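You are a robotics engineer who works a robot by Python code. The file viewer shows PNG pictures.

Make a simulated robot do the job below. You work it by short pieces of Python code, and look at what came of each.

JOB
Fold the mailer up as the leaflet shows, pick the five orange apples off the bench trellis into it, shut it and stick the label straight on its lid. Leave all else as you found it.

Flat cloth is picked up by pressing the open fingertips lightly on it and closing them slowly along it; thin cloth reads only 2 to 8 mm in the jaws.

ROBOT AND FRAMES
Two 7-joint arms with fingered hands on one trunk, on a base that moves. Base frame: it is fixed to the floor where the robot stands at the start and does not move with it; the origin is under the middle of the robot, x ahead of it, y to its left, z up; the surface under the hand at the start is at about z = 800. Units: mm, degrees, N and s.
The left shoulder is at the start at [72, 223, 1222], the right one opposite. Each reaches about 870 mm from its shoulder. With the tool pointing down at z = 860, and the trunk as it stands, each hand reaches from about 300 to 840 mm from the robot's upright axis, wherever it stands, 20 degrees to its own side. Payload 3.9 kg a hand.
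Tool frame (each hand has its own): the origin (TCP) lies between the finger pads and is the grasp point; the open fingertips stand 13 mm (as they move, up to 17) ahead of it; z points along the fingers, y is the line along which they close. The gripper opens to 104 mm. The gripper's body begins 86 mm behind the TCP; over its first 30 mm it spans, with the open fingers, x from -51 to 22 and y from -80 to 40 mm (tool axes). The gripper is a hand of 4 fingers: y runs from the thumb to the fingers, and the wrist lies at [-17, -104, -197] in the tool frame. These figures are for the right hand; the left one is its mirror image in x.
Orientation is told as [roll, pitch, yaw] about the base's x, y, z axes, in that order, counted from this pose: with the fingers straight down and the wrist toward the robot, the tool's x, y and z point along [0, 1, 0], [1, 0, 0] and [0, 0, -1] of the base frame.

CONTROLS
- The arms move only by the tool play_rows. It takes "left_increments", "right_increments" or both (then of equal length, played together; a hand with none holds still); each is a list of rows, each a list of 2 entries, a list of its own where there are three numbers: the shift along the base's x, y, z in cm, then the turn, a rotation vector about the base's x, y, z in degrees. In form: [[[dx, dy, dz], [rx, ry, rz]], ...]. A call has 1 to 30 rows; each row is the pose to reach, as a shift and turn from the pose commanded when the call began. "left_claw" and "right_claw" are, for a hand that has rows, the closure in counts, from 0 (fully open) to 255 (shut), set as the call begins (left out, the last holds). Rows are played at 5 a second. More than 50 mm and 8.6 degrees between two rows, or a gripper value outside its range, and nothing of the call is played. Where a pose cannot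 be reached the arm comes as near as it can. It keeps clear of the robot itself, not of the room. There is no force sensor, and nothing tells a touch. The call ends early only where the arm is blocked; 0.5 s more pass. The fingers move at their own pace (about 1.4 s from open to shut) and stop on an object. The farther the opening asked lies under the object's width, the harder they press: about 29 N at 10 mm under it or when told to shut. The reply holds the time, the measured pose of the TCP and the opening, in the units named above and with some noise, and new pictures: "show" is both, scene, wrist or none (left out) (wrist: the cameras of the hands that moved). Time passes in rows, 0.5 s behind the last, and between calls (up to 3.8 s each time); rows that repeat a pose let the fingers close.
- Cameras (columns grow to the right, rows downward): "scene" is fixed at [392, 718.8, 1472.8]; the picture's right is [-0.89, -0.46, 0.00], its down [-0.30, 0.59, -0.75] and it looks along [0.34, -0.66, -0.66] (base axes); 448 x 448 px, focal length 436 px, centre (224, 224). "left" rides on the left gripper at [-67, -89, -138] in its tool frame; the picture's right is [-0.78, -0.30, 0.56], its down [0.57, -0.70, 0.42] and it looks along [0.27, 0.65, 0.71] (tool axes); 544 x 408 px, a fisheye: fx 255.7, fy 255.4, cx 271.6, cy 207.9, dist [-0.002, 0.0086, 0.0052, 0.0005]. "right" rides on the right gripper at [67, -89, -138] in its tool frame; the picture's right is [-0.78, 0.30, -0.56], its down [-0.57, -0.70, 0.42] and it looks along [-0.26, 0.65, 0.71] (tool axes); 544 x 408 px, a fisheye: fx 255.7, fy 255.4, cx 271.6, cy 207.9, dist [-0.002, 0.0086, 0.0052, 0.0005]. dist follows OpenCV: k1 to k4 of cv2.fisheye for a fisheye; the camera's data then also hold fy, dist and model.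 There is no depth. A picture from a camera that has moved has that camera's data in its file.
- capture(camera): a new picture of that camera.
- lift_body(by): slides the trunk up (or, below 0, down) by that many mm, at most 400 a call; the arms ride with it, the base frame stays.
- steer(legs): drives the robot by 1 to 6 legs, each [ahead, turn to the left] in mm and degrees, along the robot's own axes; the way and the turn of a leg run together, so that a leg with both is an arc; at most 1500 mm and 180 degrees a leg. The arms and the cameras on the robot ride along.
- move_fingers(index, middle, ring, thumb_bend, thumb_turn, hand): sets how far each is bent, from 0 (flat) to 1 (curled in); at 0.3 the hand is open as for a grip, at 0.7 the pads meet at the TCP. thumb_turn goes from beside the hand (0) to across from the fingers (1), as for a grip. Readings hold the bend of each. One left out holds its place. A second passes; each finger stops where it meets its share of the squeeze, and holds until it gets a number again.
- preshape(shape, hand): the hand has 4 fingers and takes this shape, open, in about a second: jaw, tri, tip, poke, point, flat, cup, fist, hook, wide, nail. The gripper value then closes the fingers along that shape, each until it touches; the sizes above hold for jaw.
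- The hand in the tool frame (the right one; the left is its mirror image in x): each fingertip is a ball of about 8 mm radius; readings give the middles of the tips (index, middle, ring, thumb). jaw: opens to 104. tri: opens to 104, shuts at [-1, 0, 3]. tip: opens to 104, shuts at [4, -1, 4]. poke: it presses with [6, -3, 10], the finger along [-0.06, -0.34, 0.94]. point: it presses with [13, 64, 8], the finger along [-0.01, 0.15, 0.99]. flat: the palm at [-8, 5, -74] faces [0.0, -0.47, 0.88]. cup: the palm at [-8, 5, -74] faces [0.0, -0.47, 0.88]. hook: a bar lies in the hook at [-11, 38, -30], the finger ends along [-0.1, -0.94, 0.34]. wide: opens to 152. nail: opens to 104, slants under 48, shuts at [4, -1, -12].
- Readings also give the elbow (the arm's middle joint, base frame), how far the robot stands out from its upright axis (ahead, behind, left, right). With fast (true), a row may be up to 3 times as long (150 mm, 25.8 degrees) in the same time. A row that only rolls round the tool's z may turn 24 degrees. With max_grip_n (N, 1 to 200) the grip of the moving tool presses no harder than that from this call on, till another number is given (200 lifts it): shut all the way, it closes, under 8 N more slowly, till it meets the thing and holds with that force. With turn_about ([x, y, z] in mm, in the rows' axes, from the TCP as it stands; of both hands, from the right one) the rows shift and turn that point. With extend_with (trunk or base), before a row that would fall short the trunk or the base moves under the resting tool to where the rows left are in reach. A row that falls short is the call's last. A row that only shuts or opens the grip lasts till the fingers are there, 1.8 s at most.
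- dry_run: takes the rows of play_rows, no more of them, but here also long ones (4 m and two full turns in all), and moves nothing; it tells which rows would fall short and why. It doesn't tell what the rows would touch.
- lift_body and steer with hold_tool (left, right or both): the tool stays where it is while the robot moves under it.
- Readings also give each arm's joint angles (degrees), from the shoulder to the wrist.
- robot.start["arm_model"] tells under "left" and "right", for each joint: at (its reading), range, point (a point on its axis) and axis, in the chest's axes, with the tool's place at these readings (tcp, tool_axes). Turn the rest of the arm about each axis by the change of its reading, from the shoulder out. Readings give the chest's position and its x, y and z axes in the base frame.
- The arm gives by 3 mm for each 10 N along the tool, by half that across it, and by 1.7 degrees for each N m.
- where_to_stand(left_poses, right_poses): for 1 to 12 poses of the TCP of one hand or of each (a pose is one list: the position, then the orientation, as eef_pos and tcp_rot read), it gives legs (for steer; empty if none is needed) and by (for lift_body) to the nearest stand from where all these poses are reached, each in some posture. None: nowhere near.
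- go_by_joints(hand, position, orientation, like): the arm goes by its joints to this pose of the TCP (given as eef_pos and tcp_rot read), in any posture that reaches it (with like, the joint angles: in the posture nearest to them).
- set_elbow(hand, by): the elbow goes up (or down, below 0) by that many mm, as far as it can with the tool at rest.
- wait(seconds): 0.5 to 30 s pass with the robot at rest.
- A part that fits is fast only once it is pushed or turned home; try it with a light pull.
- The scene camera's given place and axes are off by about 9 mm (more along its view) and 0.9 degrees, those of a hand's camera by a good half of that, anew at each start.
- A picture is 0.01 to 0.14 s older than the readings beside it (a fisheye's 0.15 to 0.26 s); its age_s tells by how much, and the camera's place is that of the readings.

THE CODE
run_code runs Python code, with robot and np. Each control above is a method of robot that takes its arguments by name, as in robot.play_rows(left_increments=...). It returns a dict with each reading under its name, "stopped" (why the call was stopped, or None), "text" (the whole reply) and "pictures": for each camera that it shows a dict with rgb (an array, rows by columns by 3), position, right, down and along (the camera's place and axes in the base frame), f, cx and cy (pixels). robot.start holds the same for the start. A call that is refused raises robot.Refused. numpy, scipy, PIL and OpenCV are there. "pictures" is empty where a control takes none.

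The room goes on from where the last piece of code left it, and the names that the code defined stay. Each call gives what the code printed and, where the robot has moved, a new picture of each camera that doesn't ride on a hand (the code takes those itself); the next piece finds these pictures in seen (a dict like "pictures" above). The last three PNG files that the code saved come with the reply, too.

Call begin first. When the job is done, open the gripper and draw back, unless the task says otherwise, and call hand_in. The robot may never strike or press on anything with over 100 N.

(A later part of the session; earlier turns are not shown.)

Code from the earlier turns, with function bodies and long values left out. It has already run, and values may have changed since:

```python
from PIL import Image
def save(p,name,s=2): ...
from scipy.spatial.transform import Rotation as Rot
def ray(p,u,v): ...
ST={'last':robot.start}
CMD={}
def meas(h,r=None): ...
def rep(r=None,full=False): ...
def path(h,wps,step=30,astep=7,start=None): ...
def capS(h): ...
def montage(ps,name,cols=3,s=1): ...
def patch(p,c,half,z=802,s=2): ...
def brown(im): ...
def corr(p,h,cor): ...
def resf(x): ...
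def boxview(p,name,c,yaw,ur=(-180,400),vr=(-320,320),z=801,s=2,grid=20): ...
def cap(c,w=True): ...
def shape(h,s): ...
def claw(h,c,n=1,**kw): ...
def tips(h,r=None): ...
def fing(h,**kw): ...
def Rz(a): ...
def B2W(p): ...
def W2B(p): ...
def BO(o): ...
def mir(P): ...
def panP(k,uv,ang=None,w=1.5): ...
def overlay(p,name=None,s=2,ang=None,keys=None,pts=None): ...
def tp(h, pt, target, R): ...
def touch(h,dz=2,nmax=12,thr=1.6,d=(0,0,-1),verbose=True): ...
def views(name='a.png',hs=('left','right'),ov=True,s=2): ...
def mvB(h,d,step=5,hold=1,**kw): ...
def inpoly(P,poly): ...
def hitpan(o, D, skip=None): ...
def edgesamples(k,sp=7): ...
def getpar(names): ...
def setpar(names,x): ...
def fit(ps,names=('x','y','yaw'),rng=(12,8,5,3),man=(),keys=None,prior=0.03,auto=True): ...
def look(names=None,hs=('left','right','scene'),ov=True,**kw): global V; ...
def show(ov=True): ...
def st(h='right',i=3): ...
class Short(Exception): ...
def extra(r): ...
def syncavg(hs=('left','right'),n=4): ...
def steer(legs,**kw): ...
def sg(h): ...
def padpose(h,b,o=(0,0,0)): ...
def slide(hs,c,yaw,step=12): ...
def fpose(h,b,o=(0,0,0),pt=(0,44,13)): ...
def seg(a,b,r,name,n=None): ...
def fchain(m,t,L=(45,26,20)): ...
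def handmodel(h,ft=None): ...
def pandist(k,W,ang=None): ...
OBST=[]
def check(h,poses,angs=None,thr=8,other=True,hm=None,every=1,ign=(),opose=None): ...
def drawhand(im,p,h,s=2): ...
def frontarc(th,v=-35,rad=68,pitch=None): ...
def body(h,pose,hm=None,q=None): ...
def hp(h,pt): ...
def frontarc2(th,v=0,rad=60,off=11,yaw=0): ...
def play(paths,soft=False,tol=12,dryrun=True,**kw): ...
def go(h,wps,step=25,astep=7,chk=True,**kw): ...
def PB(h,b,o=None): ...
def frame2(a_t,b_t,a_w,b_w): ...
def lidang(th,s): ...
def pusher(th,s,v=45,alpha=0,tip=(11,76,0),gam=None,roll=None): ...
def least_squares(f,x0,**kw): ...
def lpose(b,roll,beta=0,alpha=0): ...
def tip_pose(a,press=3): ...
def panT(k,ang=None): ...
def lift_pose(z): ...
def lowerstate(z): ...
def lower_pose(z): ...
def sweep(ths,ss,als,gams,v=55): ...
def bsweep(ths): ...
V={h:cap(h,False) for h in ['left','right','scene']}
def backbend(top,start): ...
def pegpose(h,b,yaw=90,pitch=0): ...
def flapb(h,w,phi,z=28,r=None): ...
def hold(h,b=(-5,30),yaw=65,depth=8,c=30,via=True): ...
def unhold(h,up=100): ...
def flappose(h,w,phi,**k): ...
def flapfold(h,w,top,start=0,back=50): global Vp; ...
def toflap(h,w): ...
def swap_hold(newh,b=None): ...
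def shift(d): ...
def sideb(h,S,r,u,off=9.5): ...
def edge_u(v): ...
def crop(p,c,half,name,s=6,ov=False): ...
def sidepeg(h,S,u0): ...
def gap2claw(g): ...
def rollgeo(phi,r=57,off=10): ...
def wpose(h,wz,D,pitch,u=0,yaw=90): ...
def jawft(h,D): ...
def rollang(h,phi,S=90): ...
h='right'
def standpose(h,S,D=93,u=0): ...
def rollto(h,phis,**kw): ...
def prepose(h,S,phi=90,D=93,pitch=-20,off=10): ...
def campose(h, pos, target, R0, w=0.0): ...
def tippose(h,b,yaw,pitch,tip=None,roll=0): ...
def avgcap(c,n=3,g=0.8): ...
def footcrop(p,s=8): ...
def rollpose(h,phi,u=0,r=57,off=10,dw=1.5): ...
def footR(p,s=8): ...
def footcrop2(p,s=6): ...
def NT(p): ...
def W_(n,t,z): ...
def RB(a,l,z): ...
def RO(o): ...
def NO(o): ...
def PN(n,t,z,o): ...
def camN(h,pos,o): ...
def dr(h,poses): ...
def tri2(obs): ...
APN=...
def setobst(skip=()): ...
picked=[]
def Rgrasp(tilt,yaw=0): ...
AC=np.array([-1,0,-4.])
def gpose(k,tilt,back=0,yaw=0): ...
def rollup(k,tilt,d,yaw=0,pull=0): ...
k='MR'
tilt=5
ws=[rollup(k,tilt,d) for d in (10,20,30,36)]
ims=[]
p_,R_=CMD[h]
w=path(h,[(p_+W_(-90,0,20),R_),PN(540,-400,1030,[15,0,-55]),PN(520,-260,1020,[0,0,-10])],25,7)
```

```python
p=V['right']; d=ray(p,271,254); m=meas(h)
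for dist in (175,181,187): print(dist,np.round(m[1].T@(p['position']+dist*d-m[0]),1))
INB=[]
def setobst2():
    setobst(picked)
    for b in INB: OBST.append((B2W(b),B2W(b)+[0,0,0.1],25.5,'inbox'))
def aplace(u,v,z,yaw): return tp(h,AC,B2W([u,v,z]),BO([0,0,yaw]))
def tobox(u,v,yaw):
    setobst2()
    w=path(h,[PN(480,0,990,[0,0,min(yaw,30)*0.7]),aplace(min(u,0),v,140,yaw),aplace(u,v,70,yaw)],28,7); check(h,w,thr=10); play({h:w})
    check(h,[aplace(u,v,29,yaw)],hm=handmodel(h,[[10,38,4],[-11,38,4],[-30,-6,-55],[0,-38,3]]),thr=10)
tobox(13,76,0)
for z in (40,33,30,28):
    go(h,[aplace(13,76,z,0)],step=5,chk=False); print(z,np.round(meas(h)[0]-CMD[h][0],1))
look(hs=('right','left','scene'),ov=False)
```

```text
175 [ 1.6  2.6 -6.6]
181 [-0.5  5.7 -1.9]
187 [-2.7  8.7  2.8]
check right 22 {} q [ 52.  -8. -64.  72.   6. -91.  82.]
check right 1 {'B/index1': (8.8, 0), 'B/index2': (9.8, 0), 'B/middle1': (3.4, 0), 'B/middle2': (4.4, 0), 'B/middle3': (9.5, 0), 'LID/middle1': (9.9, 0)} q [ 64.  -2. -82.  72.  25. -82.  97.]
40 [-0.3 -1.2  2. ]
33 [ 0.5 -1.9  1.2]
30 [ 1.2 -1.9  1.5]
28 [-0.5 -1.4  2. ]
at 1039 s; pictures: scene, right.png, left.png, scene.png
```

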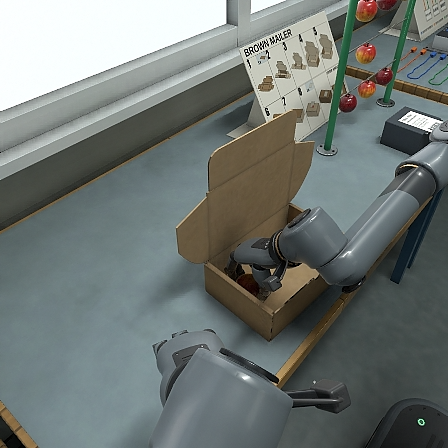

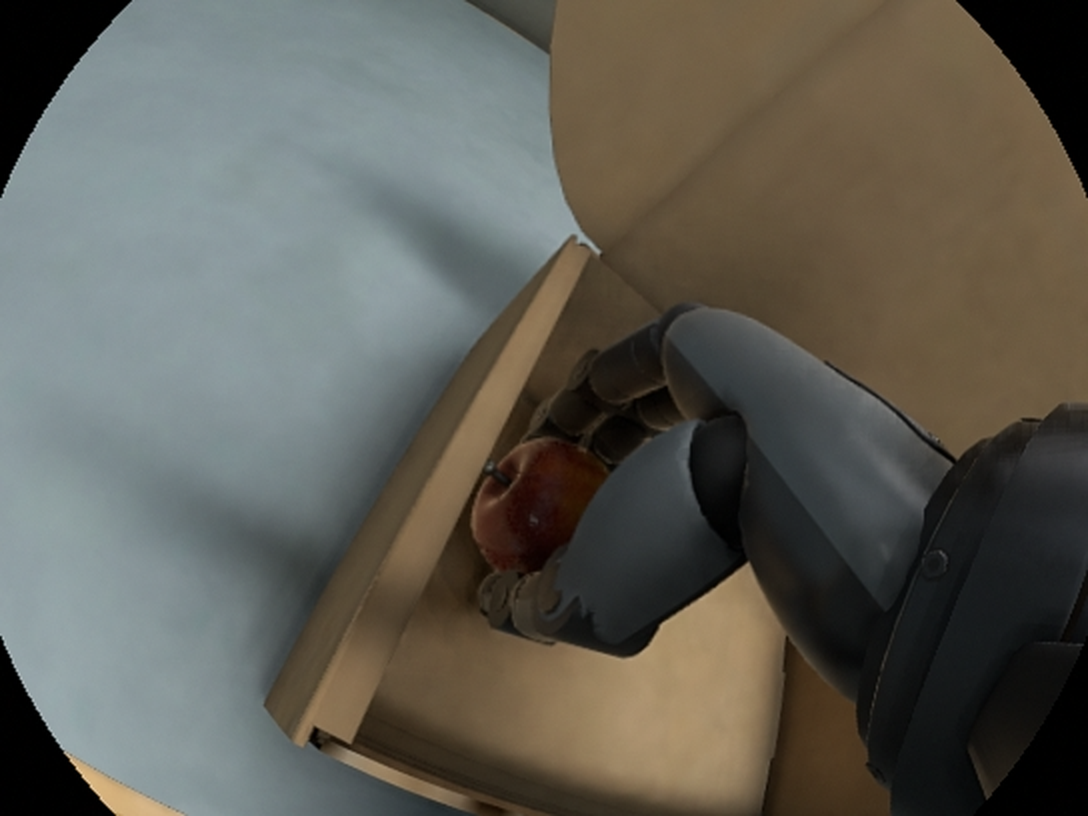

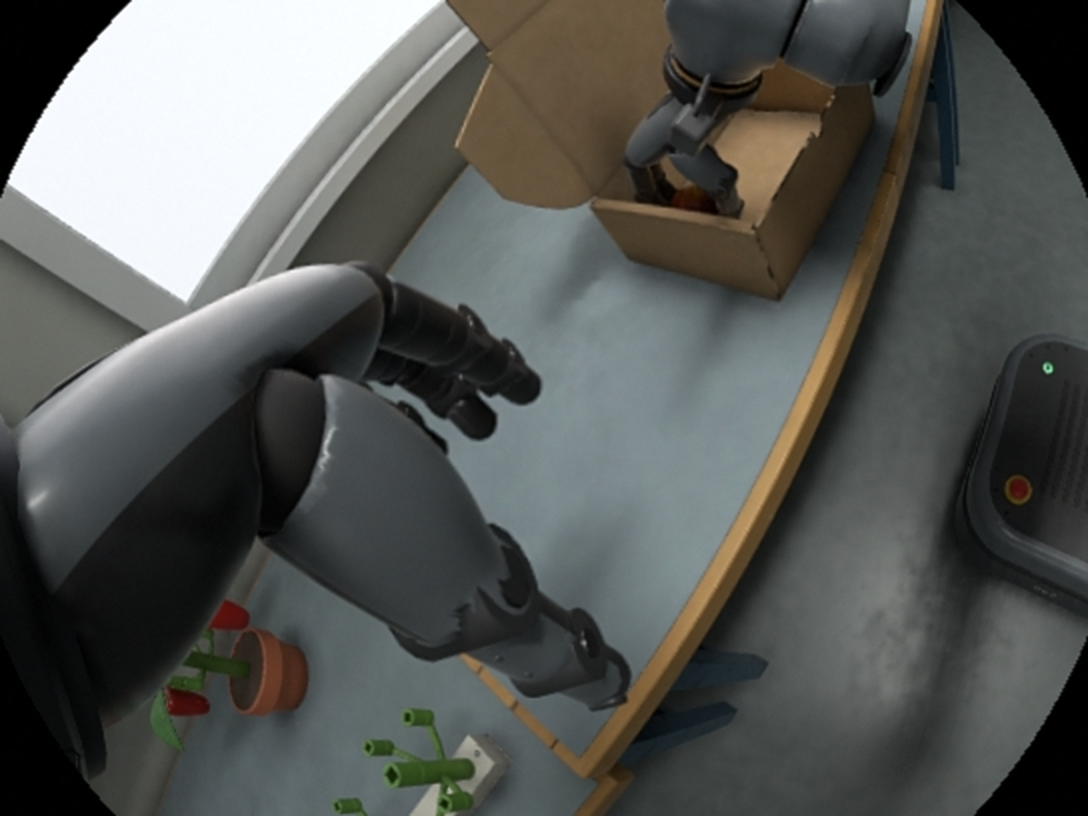

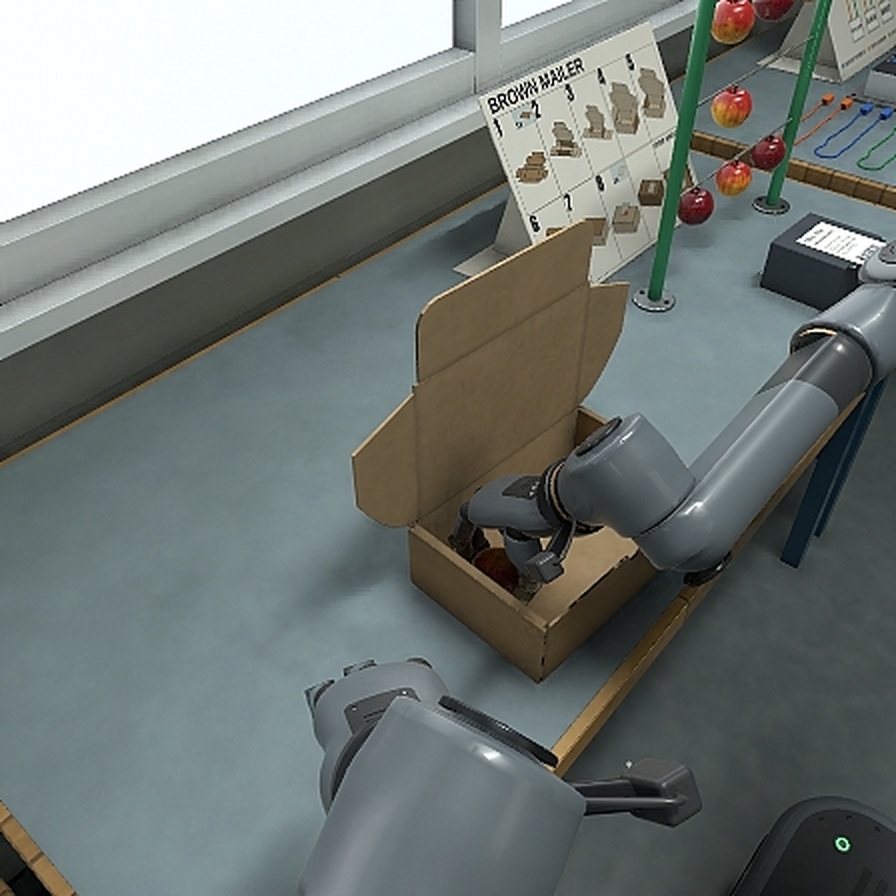

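```python
for z in (26,24):
    go(h,[aplace(13,76,z,0)],step=2,chk=False); print(z,np.round(meas(h)[0]-CMD[h][0],1),np.round(robot.wait(seconds=0.5)['right_eef_pos']-CMD[h][0],1))
claw(h,135,3); claw(h,112,2)
mvB(h,[0,0,40],step=8,hold=0); go(h,[aplace(-15,60,150,0)],step=20)
robot.wait(seconds=1.5)
look(hs=('right','scene'),ov=False)
```

```text
26 [ 0.  -2.5  1.1] [ 0.6 -1.7  0.9]
24 [ 0.5 -1.2  2. ] [ 0.4 -1.1  2.1]
check right 5 {} q [  68.    5.  -72.   92.   29. -100.   95.]
at 1048 s; pictures: scene, right.png, scene.png
```

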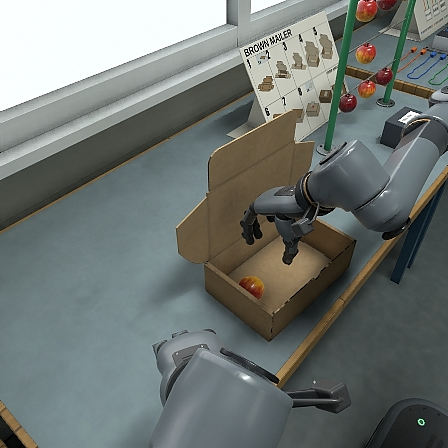

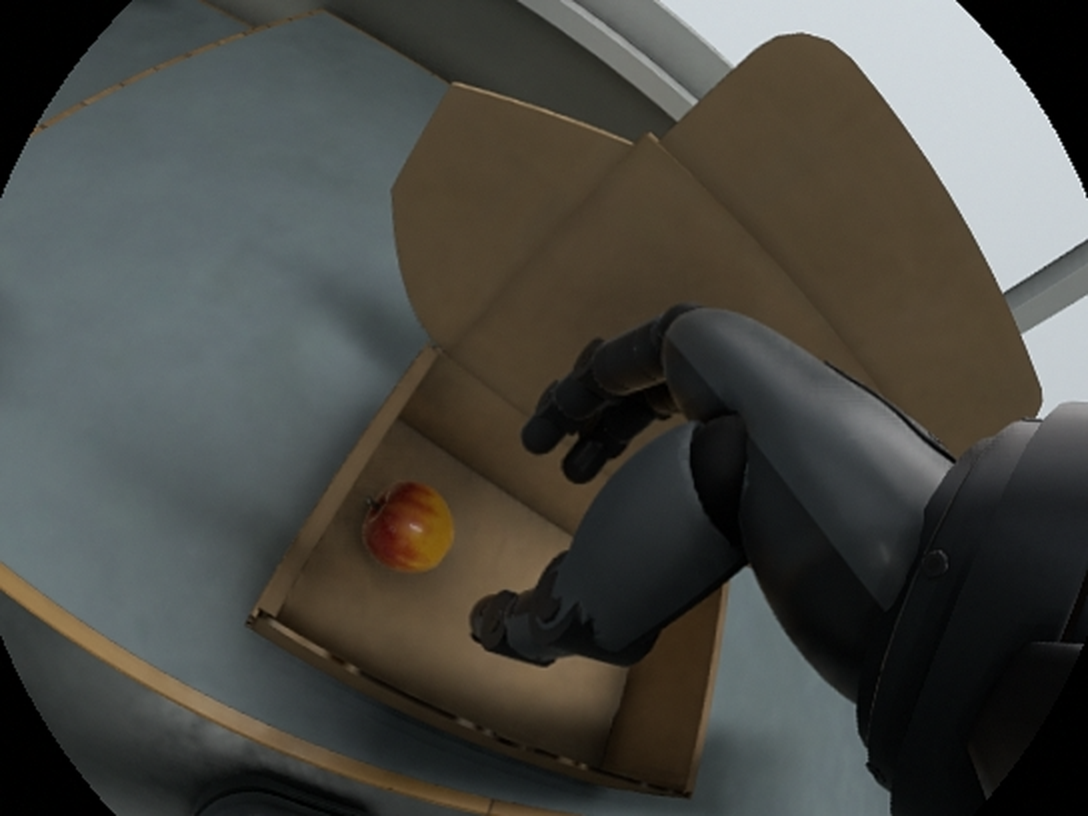

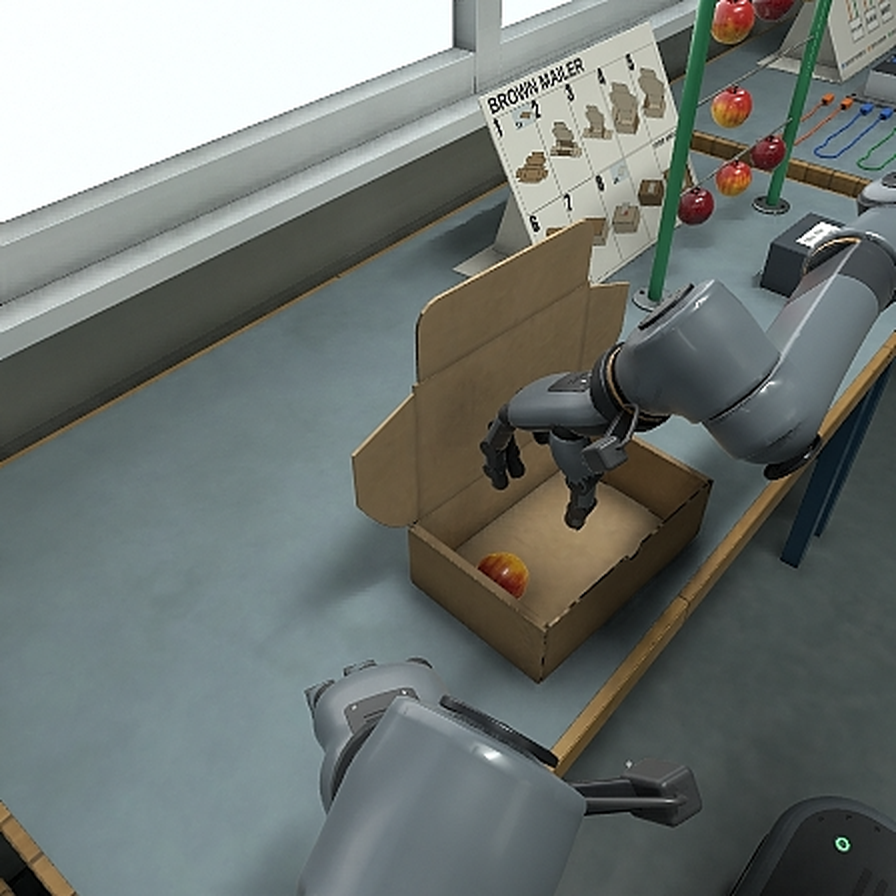

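```python
def inbox(p,px2,z=828):
    uv=(np.array(px2,float)+0.5)/2-0.5; d=ray(p,*uv); return W2B(p['position']+d*(z-p['position'][2])/d[2])
INB=[inbox(V['right'],(408,527))]; print(INB)
def approach(k,tilt,yaw=0,cl=80):
    setobst(picked+[k]); n,t,z=APN[k]; zz=max(z,1000)
    claw(h,cl,1)
    w=path(h,[PN(480,0,1000,[0,0,0]),PN(510,(t-100)/2,max(zz-40,1010),[10,0,-40]),gpose(k,tilt,130,yaw),gpose(k,tilt,55,yaw)],28,7); check(h,w); play({h:w})
    go(h,[gpose(k,tilt,0,yaw)],step=8)
    p=cap(h); return crop(p,(265,255),110,None,s=3)
def pick(k,tilt,yaw=0,d=36):
    claw(h,255,6,max_grip_n=18); print('gap',ST['last']['right_fingertips'])
    ims=[crop(cap(h),(265,255),110,None,s=3)]
    w=path(h,[rollup(k,tilt,x,yaw) for x in np.linspace(0,d,5)[1:]],5,2.5); check(h,w); play({h:w})
    ims.append(crop(cap(h),(265,255),110,None,s=3))
    for pl in (3,7,12,16):
        go(h,[rollup(k,tilt,d,yaw,pull=pl)],step=1.5,chk=False); m=meas(h); e=CMD[h][1].T@(m[0]-CMD[h][0]); print(pl,np.round(e,1))
        if np.linalg.norm(e)>4: print('resists'); break
    ims.append(crop(cap(h),(265,255),110,None,s=3)); return ims
k='ML'; im0=approach(k,5); ims=pick(k,5)
montage([im0]+ims,'a.png',cols=2); rep()
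```

```text
[array([10. , 77.6, 28. ])]
check right 37 {} q [  4.  19.   8. 101. -42. -39. 144.]
check right 7 {'wire1069/indextip': (11.8, 4), 'wire1069/index3': (11.7, 6)} q [ 14.  18.   9.  88. -47. -36. 147.]
gap [[9.0, 19.1, 3.1], [-11.4, 14.7, 2.3], [-29.3, -6.1, -62.0], [1.3, -18.8, 0.4]]
check right 16 {'wire1069/index2': (11.0, 15)} q [ 24.  29.   3.  96. -12. -79. 107.]
3 [0.9 2.6 0.1]
7 [1.  1.9 0. ]
12 [ 1.3  2.8 -0.7]
16 [ 2.   2.5 -1.3]
left [514.6 519.3 999.4] [  0.   -0.1 -44. ] gap 92.1 err [-0.4  1.3 -0.1] [-0. -0.  0.]
right [ 555.6 -486.5 1028.6] [  49.3    0.2 -104. ] gap 25.8 err [-0.3 -2.7  2.3] [ 0.1 -0.3 -0. ]
t 1071.9 base [35.0, 147.0, -14.0] chest [30.6, 144.9, 1189.4] stopped None
at 1072 s; pictures: scene, a.png
```

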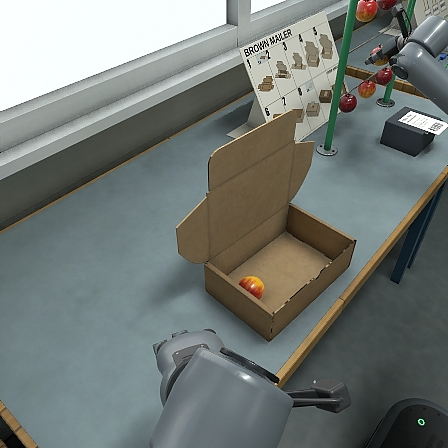

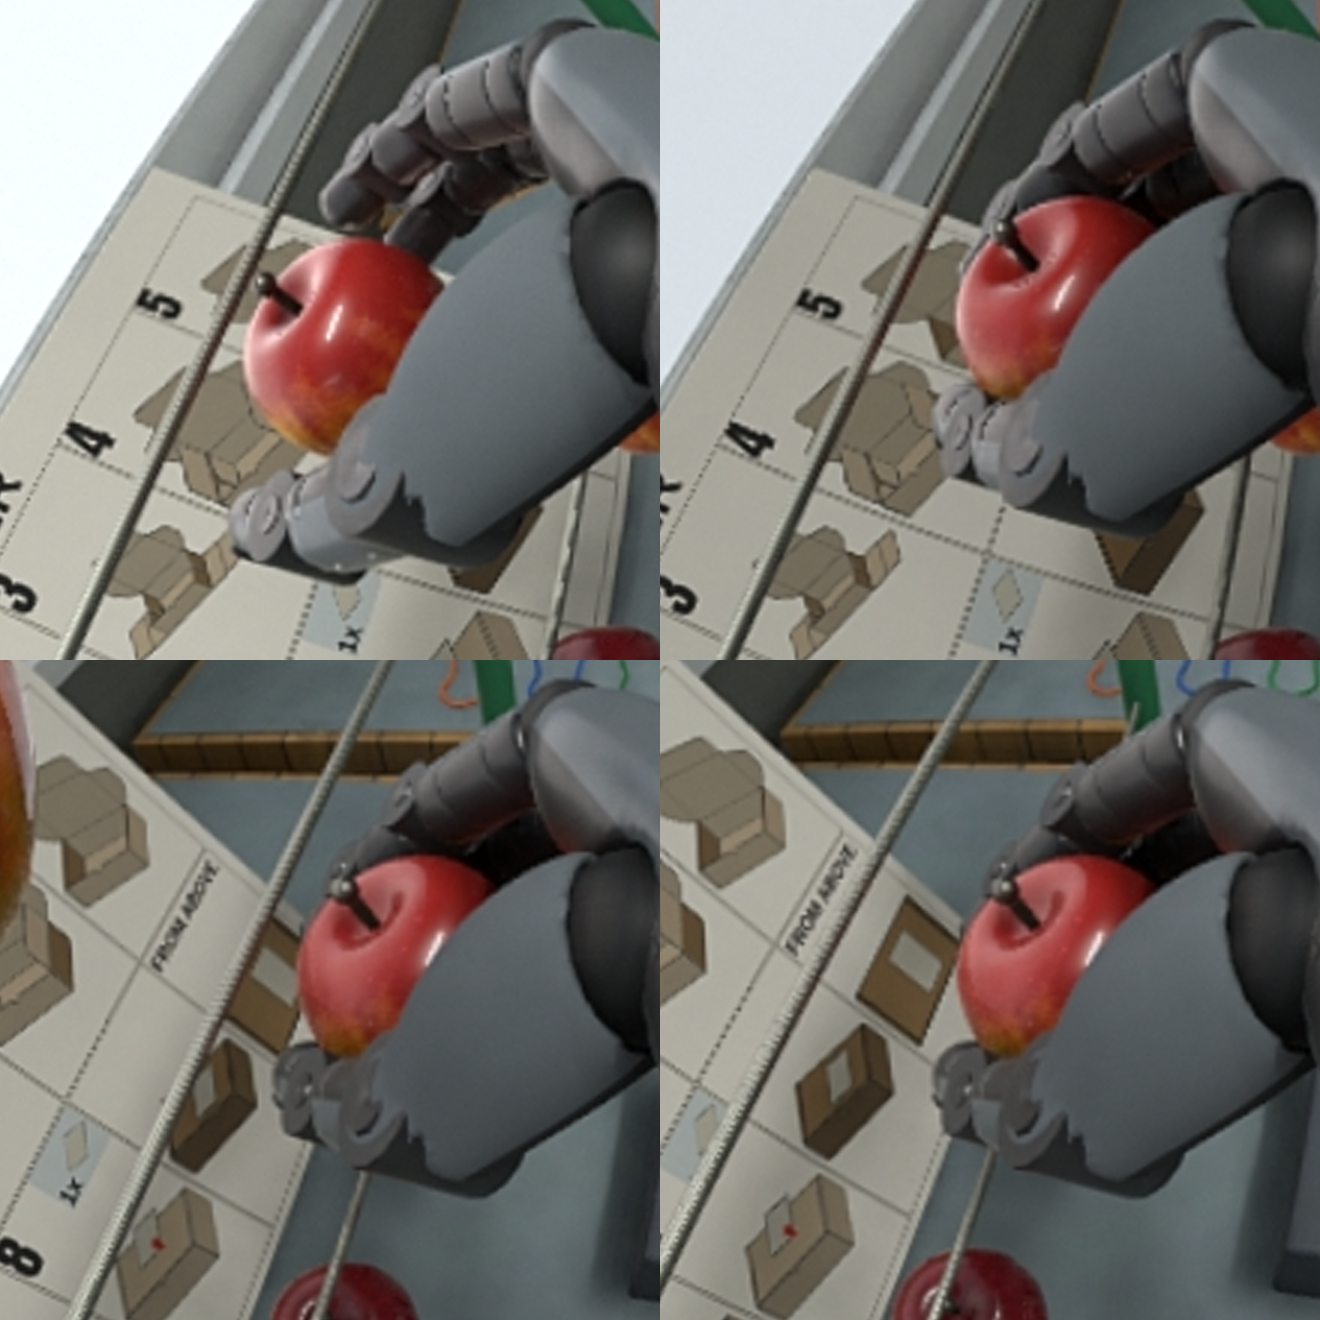

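```python
p=cap(h); m=meas(h)
for dist in (168,175): print(dist,np.round(m[1].T@(p['position']+dist*ray(p,289,246)-m[0]),1))
def retreat():
    p_,R_=CMD[h]; n,t,z=NT(p_)
    w=path(h,[(p_+W_(-90,0,15),R_),PN(530,(t-120)/2,max(z-30,1020),[15,0,-45]),PN(490,-60,1000,[0,0,-5])],25,7)
    check(h,w); play({h:w})
def setdown(u,v,yaw,z0=40,zmin=8):
    go(h,[aplace(u,v,z0,yaw)],step=8,chk=False)
    e0=np.mean([robot.wait(seconds=0.5)['right_eef_pos'][2]-CMD[h][0][2] for i in range(2)])
    for z in np.arange(30,zmin,-2.5):
        go(h,[aplace(u,v,z,yaw)],step=5,chk=False); e=meas(h)[0][2]-CMD[h][0][2]-e0
        if e>1.3:
            e=robot.wait(seconds=0.5)['right_eef_pos'][2]-CMD[h][0][2]-e0
            if e>1.3: break
    print('stop at',z,round(e,1),'base',round(e0,1))
def release(u,v,yaw):
    claw(h,135,3); claw(h,112,2)
    mvB(h,[0,0,45],step=8,hold=0); go(h,[aplace(-15,min(v,30)-10,150,yaw)],step=20)
    look(hs=('right','scene'),ov=False)
picked.append('ML'); retreat(); syncavg((h,),4)
tobox(13,18,0); setdown(13,18,0); p=cap(h); save(p,'a.png')
```

```text
168 [ -0.9   5.  -17.8]
175 [ -3.7   8.9 -12.7]
check right 19 {} q [  17.   44.  -19.  138.   27. -102.   50.]
check right 17 {} q [ 47.   3. -66.  87.   7. -94.  82.]
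check right 1 {'B/index1': (8.8, 0), 'B/index2': (9.8, 0), 'B/middle1': (3.4, 0), 'B/middle2': (4.4, 0), 'B/middle3': (9.5, 0), 'LID/middle1': (9.9, 0)} q [ 58.   9. -80.  86.  20. -86.  96.]
stop at 15.0 2.4 base 0.7
at 1090 s; pictures: scene, a.png
```

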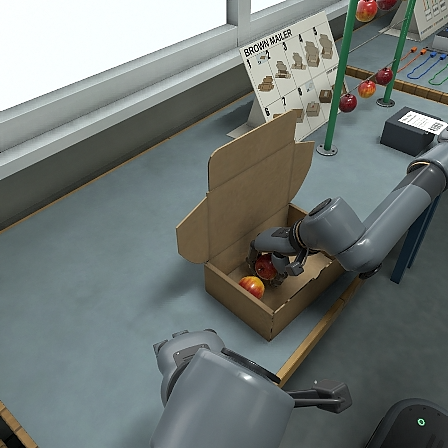

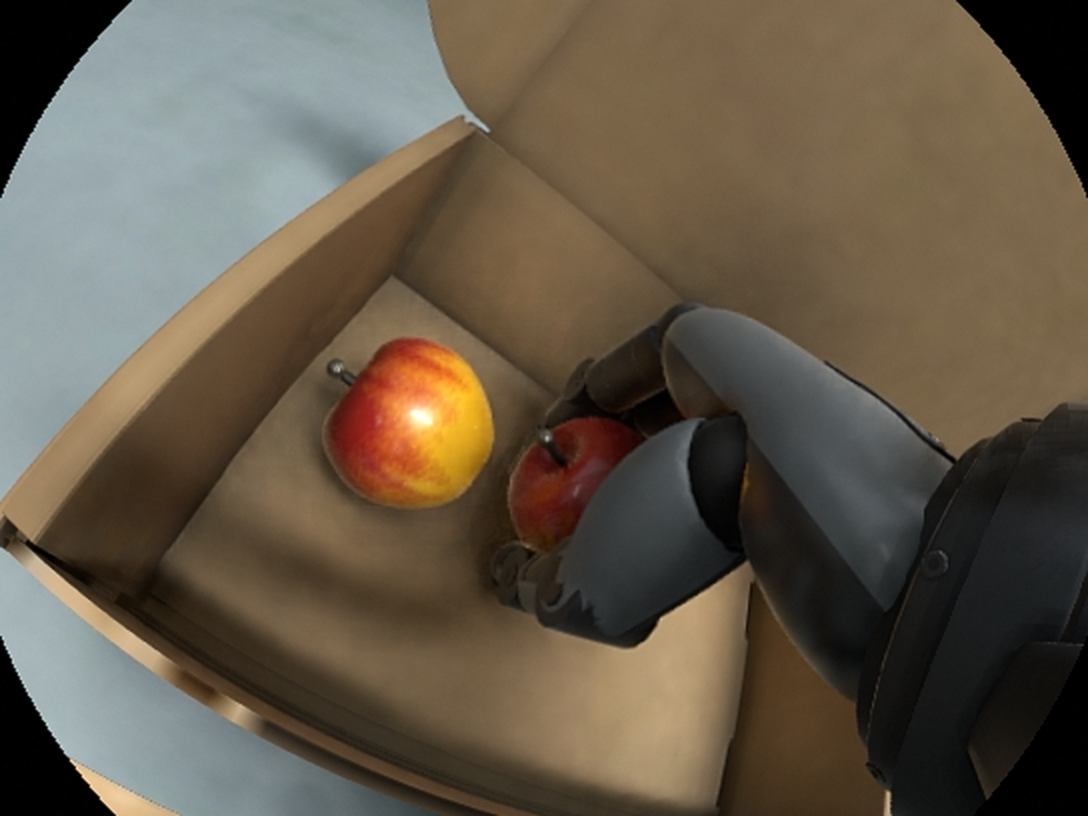

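```python
mvB(h,[0,0,1.5],step=2,hold=0)
claw(h,165,2)
release(13,18,0)
```

```text
check right 5 {} q [  62.   12.  -70.  103.   26. -103.   93.]
at 1099 s; pictures: scene, right.png, scene.png
```

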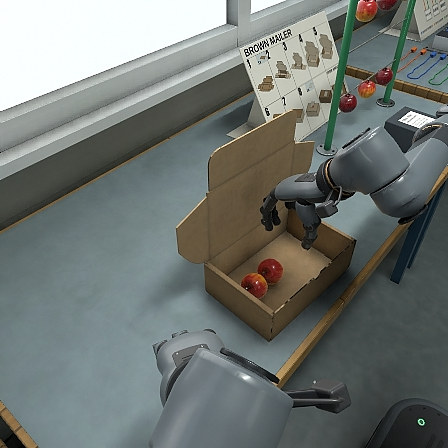

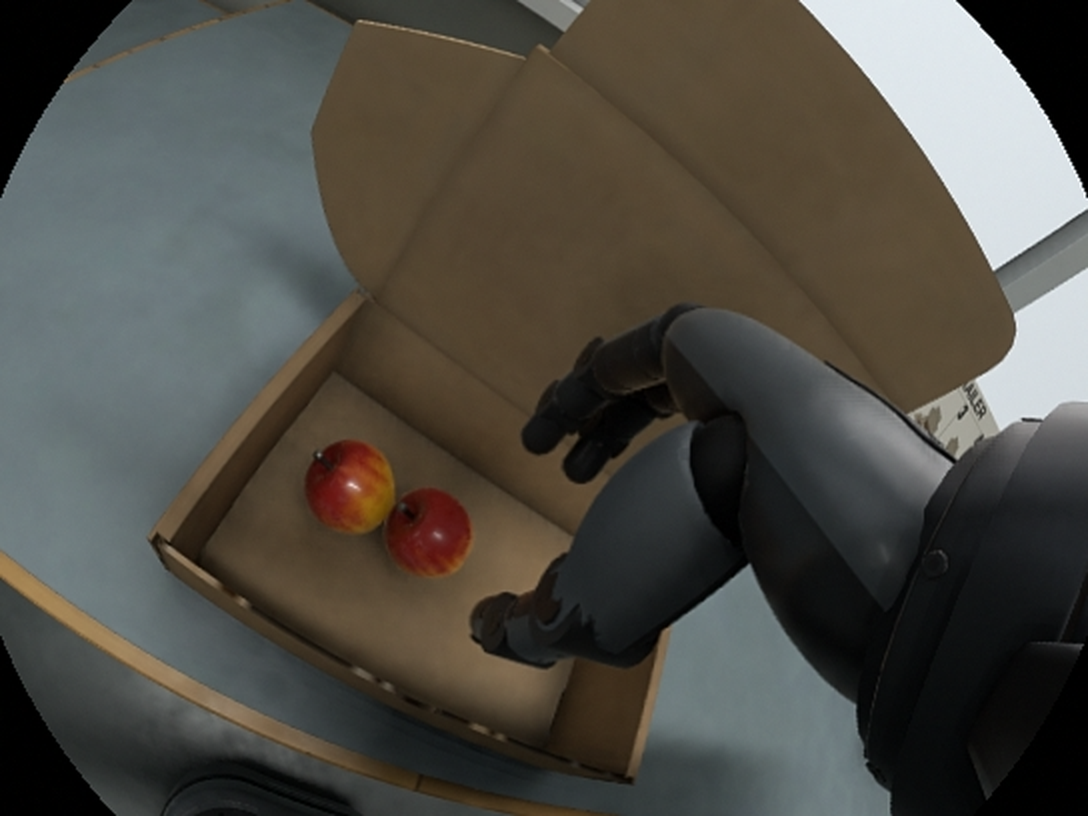

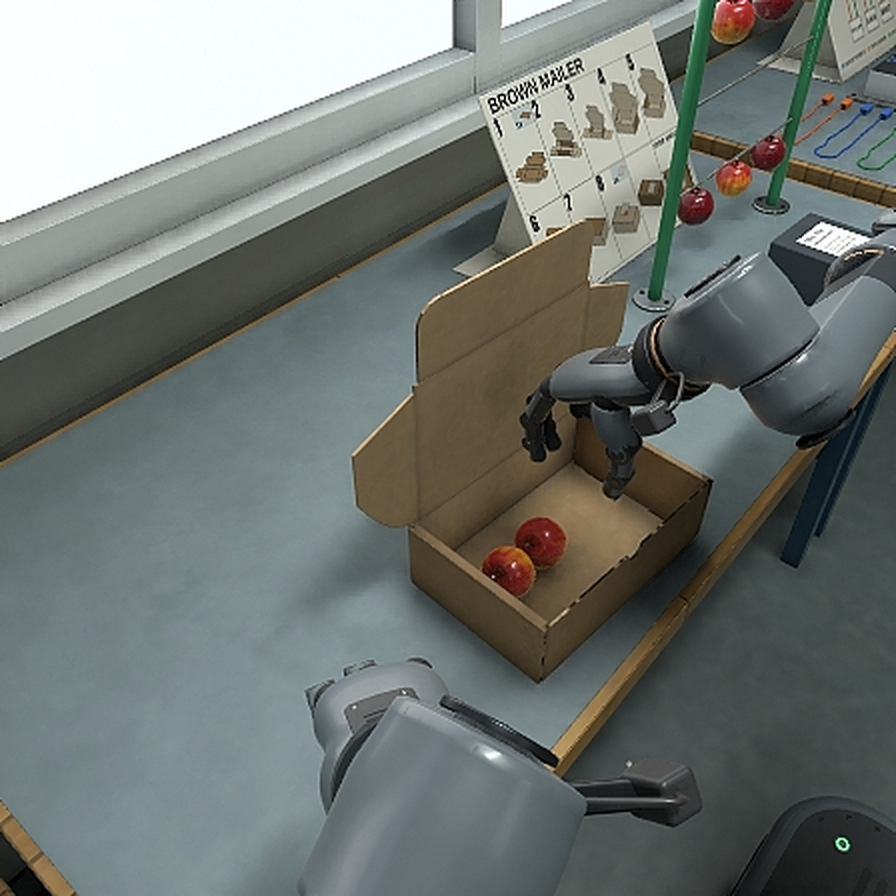

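```python
INB=[inbox(V['right'],(350,487)),inbox(V['right'],(429,532))]; print(INB)
AC=np.array([-1,0,-1.5])
k='BM'; setobst(picked+[k])
check(h,[gpose(k,22,b) for b in (130,90,55,30,0)]+[rollup(k,22,d) for d in (10,20,28)]+[rollup(k,22,28,pull=16)])
im0=approach(k,22); Image.fromarray(im0).save('a.png'); rep()
```

```text
[array([ 9.5, 67.3, 28. ]), array([13.1, 16.7, 28. ])]
check right 9 {'wire950/indextip': (13.4, 3), 'wire950/index2': (7.9, 7)} q [ 21.  62. -30.  85.  13. -64. 136.]
check right 34 {} q [  4.  24.   9.  90. -28. -40. 130.]
check right 7 {'wire950/indextip': (10.1, 4), 'wire950/index3': (10.3, 5), 'wire950/index2': (9.3, 6)} q [ 12.  27.   5.  76. -33. -36. 140.]
left [514.6 519.3 999.4] [  0.   -0.1 -44. ] gap 92.1 err [-0.4  1.3 -0.1] [-0. -0.  0.]
right [ 563.8 -546.6  916.4] [  67.9   -0.1 -104. ] gap 69.8 err [-0.3  0.6 -0.5] [-0.1  0.1 -0. ]
t 1109.3 base [35.0, 147.0, -14.0] chest [31.4, 145.3, 1190.9] stopped None
at 1109 s; pictures: scene, a.png
```

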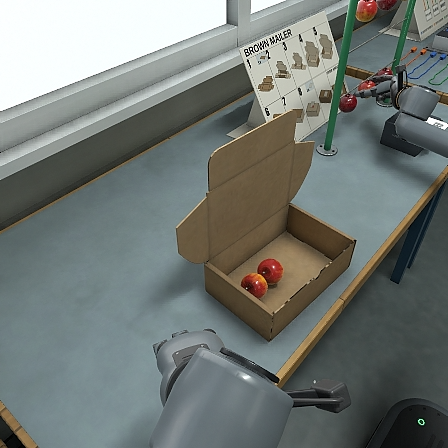

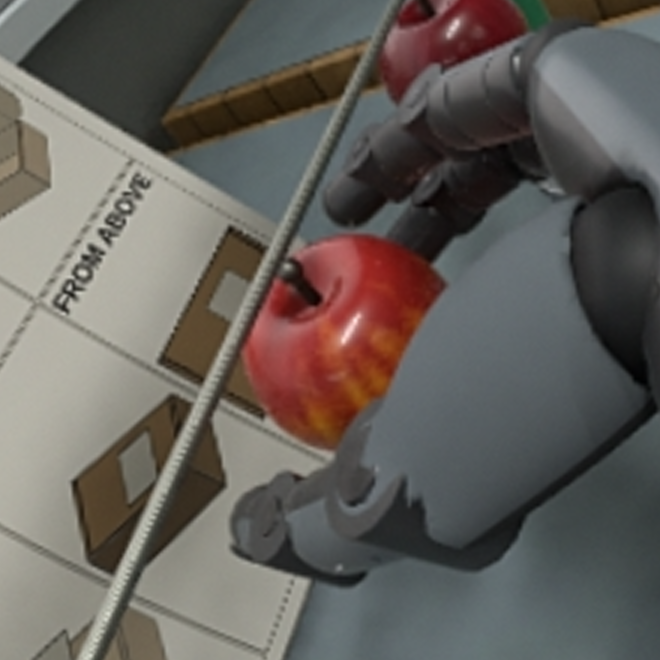

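```python
ims=pick(k,22,d=30)
montage(ims,'a.png',cols=3); rep()
```

```text
gap [[6.3, 7.0, 4.5], [-10.7, 1.6, 3.2], [-28.5, -7.3, -56.3], [0.2, -0.8, 1.8]]
check right 12 {'wire950/index2': (10.5, 11), 'wire1069/cam': (22.5, 11)} q [ 21.  36.  -2.  80.  -5. -69. 108.]
3 [ 0.5 -0.8  1.3]
7 [1.7 0.2 1.7]
12 [ 2.  -0.4  1.4]
16 [ 0.9 -0.7  1.6]
left [514.6 519.3 999.4] [  0.   -0.1 -44. ] gap 92.1 err [-0.4  1.3 -0.1] [-0. -0.  0.]
right [ 545.  -541.7  905. ] [  38.    -0.2 -104. ] gap 0.0 err [ 1.8  0.3 -0.7] [-0.2  0.  -0. ]
t 1122.9 base [35.0, 147.0, -14.0] chest [31.3, 145.6, 1187.7] stopped None
at 1123 s; pictures: scene, a.png
```

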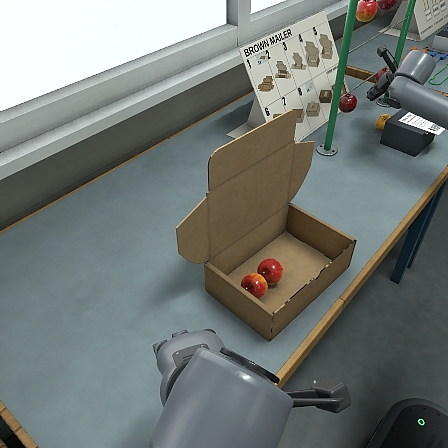

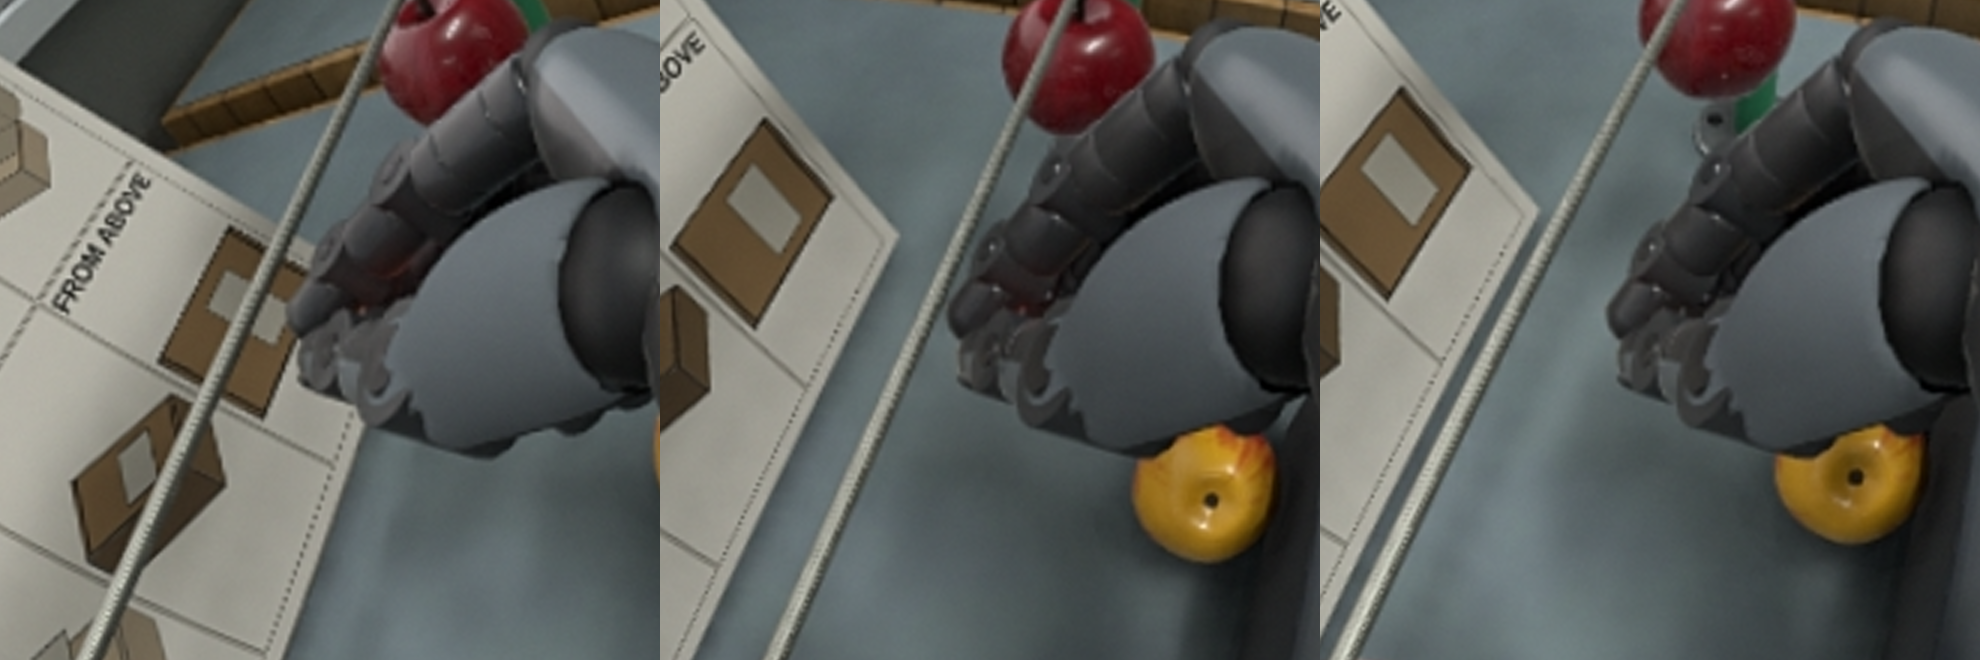

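```python
picked.append('BM'); setobst2()
FV=[cap(h)]
claw(h,60,2)
p_,R_=CMD[h]
go(h,[(p_+W_(-50,0,50),R_)])
FV.append(cap(h))
ps=camN(h,(600,-230,1040),[0,0,-60])
print(np.round(NT(ps[0])))
ps=PN(560,-330,990,[0,0,-20]); go(h,[ps]); FV.append(cap(h))
ps=PN(560,-420,960,[0,0,60]); go(h,[PN(540,-380,990,[0,0,20]),ps]); FV.append(cap(h))
for i,p in enumerate(FV[1:]): save(p,'t%d.png'%i)
```

```text
check right 3 {} q [ 12.  38.   4.  97.  -2. -78. 105.]
[ 586. -341.  902.]
check right 12 {} q [  9.  63.   3. 108.  45. -79.  37.]
check right 12 {} q [ 44.  63.  -6.  45.  89. -97. -78.]
at 1133 s; pictures: scene, t0.png, t1.png, t2.png
```

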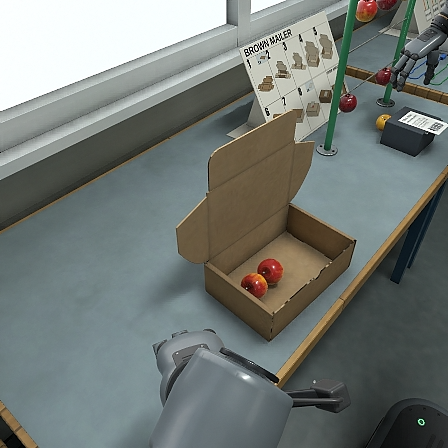

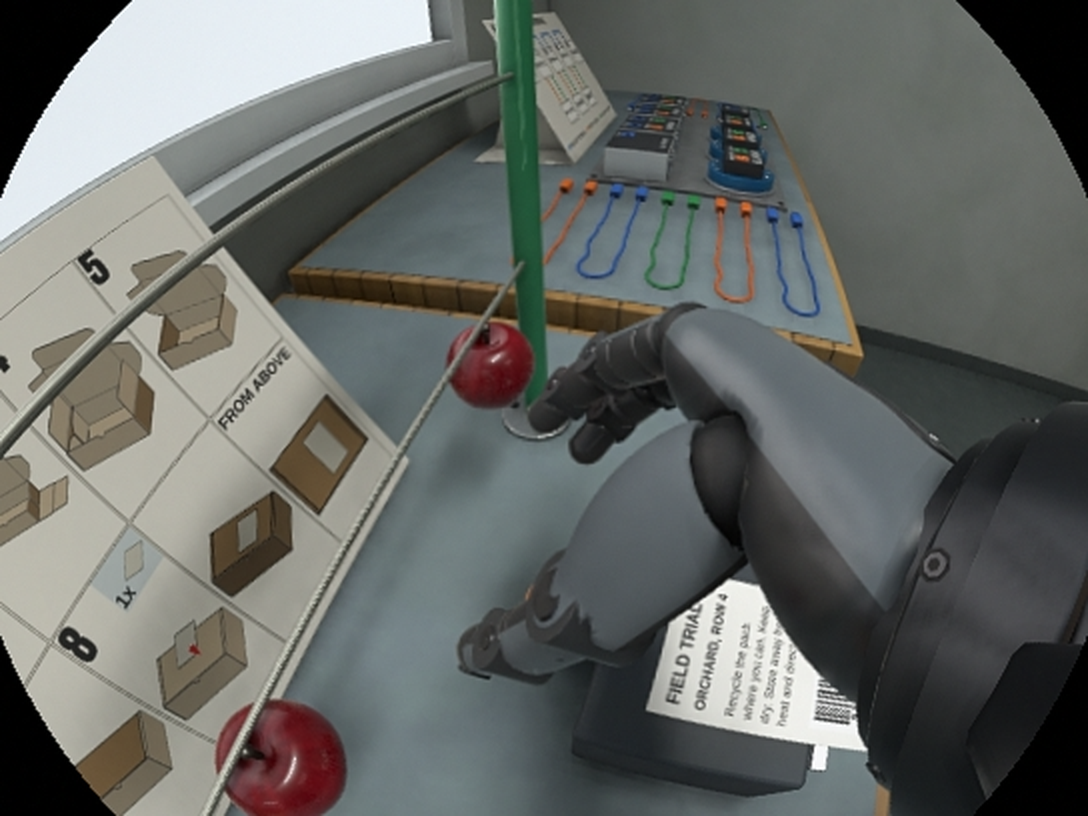

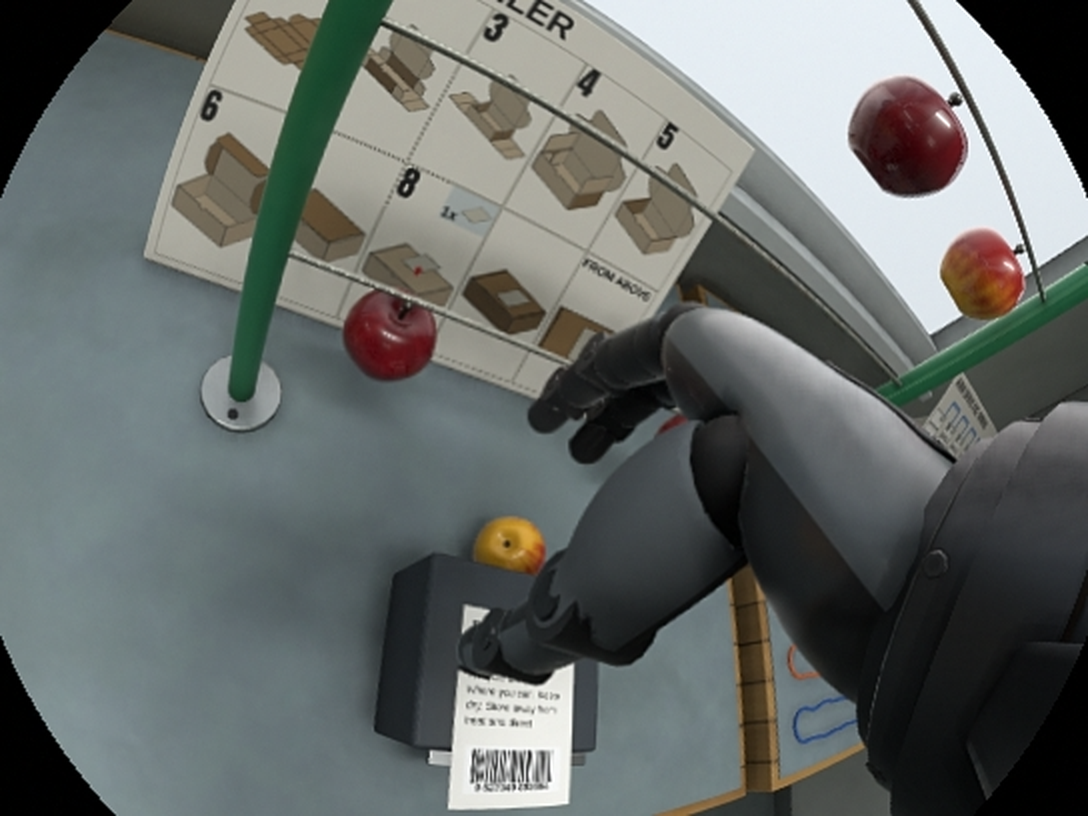

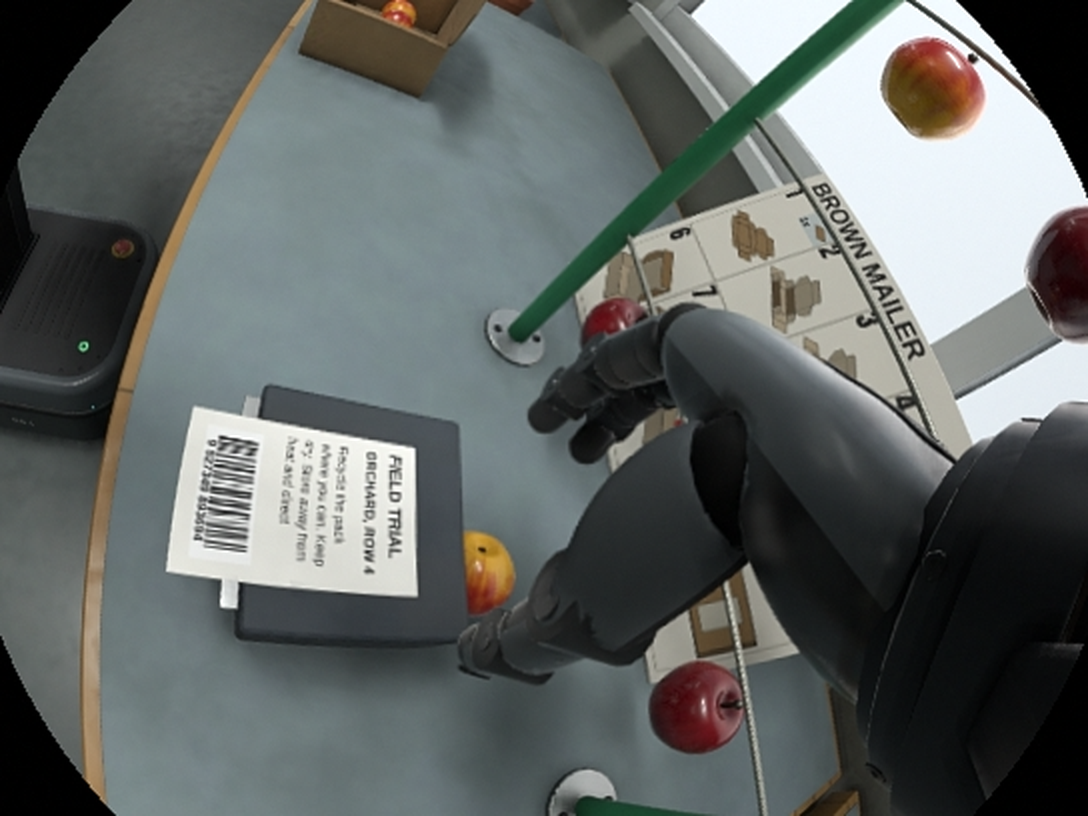

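```python
import inspect
X,e=tri2([(FV[2],(509,549)),(FV[3],(474,572))]); print(NT(X),X,e)
X,e=tri2([(FV[2],(507,544)),(FV[3],(482,549))]); print('calyx',NT(X),X,e)
for p,px in [(FV[2],(509,549)),(FV[3],(474,572))]:
    uv=(np.array(px,float)+0.5)/2-0.5; d=ray(p,*uv); o=np.array(p['position']); P=o+d*(823-o[2])/d[2]; print(NT(P), NT(o))
save(FV[2],'a.png'); save(FV[3],'b.png')
```

```text
[ 606.3 -412.2  821.5] [ 488.5 -546.6  821.5] [0.9, 0.9]
calyx [ 604.2 -401.1  838.1] [ 489.2 -535.4  838.1] [0.7, 0.7]
[ 606.7 -411.8  823. ] [ 502.  -235.7 1132.5]
[ 604.5 -412.3  823. ] [ 458.6 -462.1 1101.8]
at 1133 s; pictures: a.png, b.png
```

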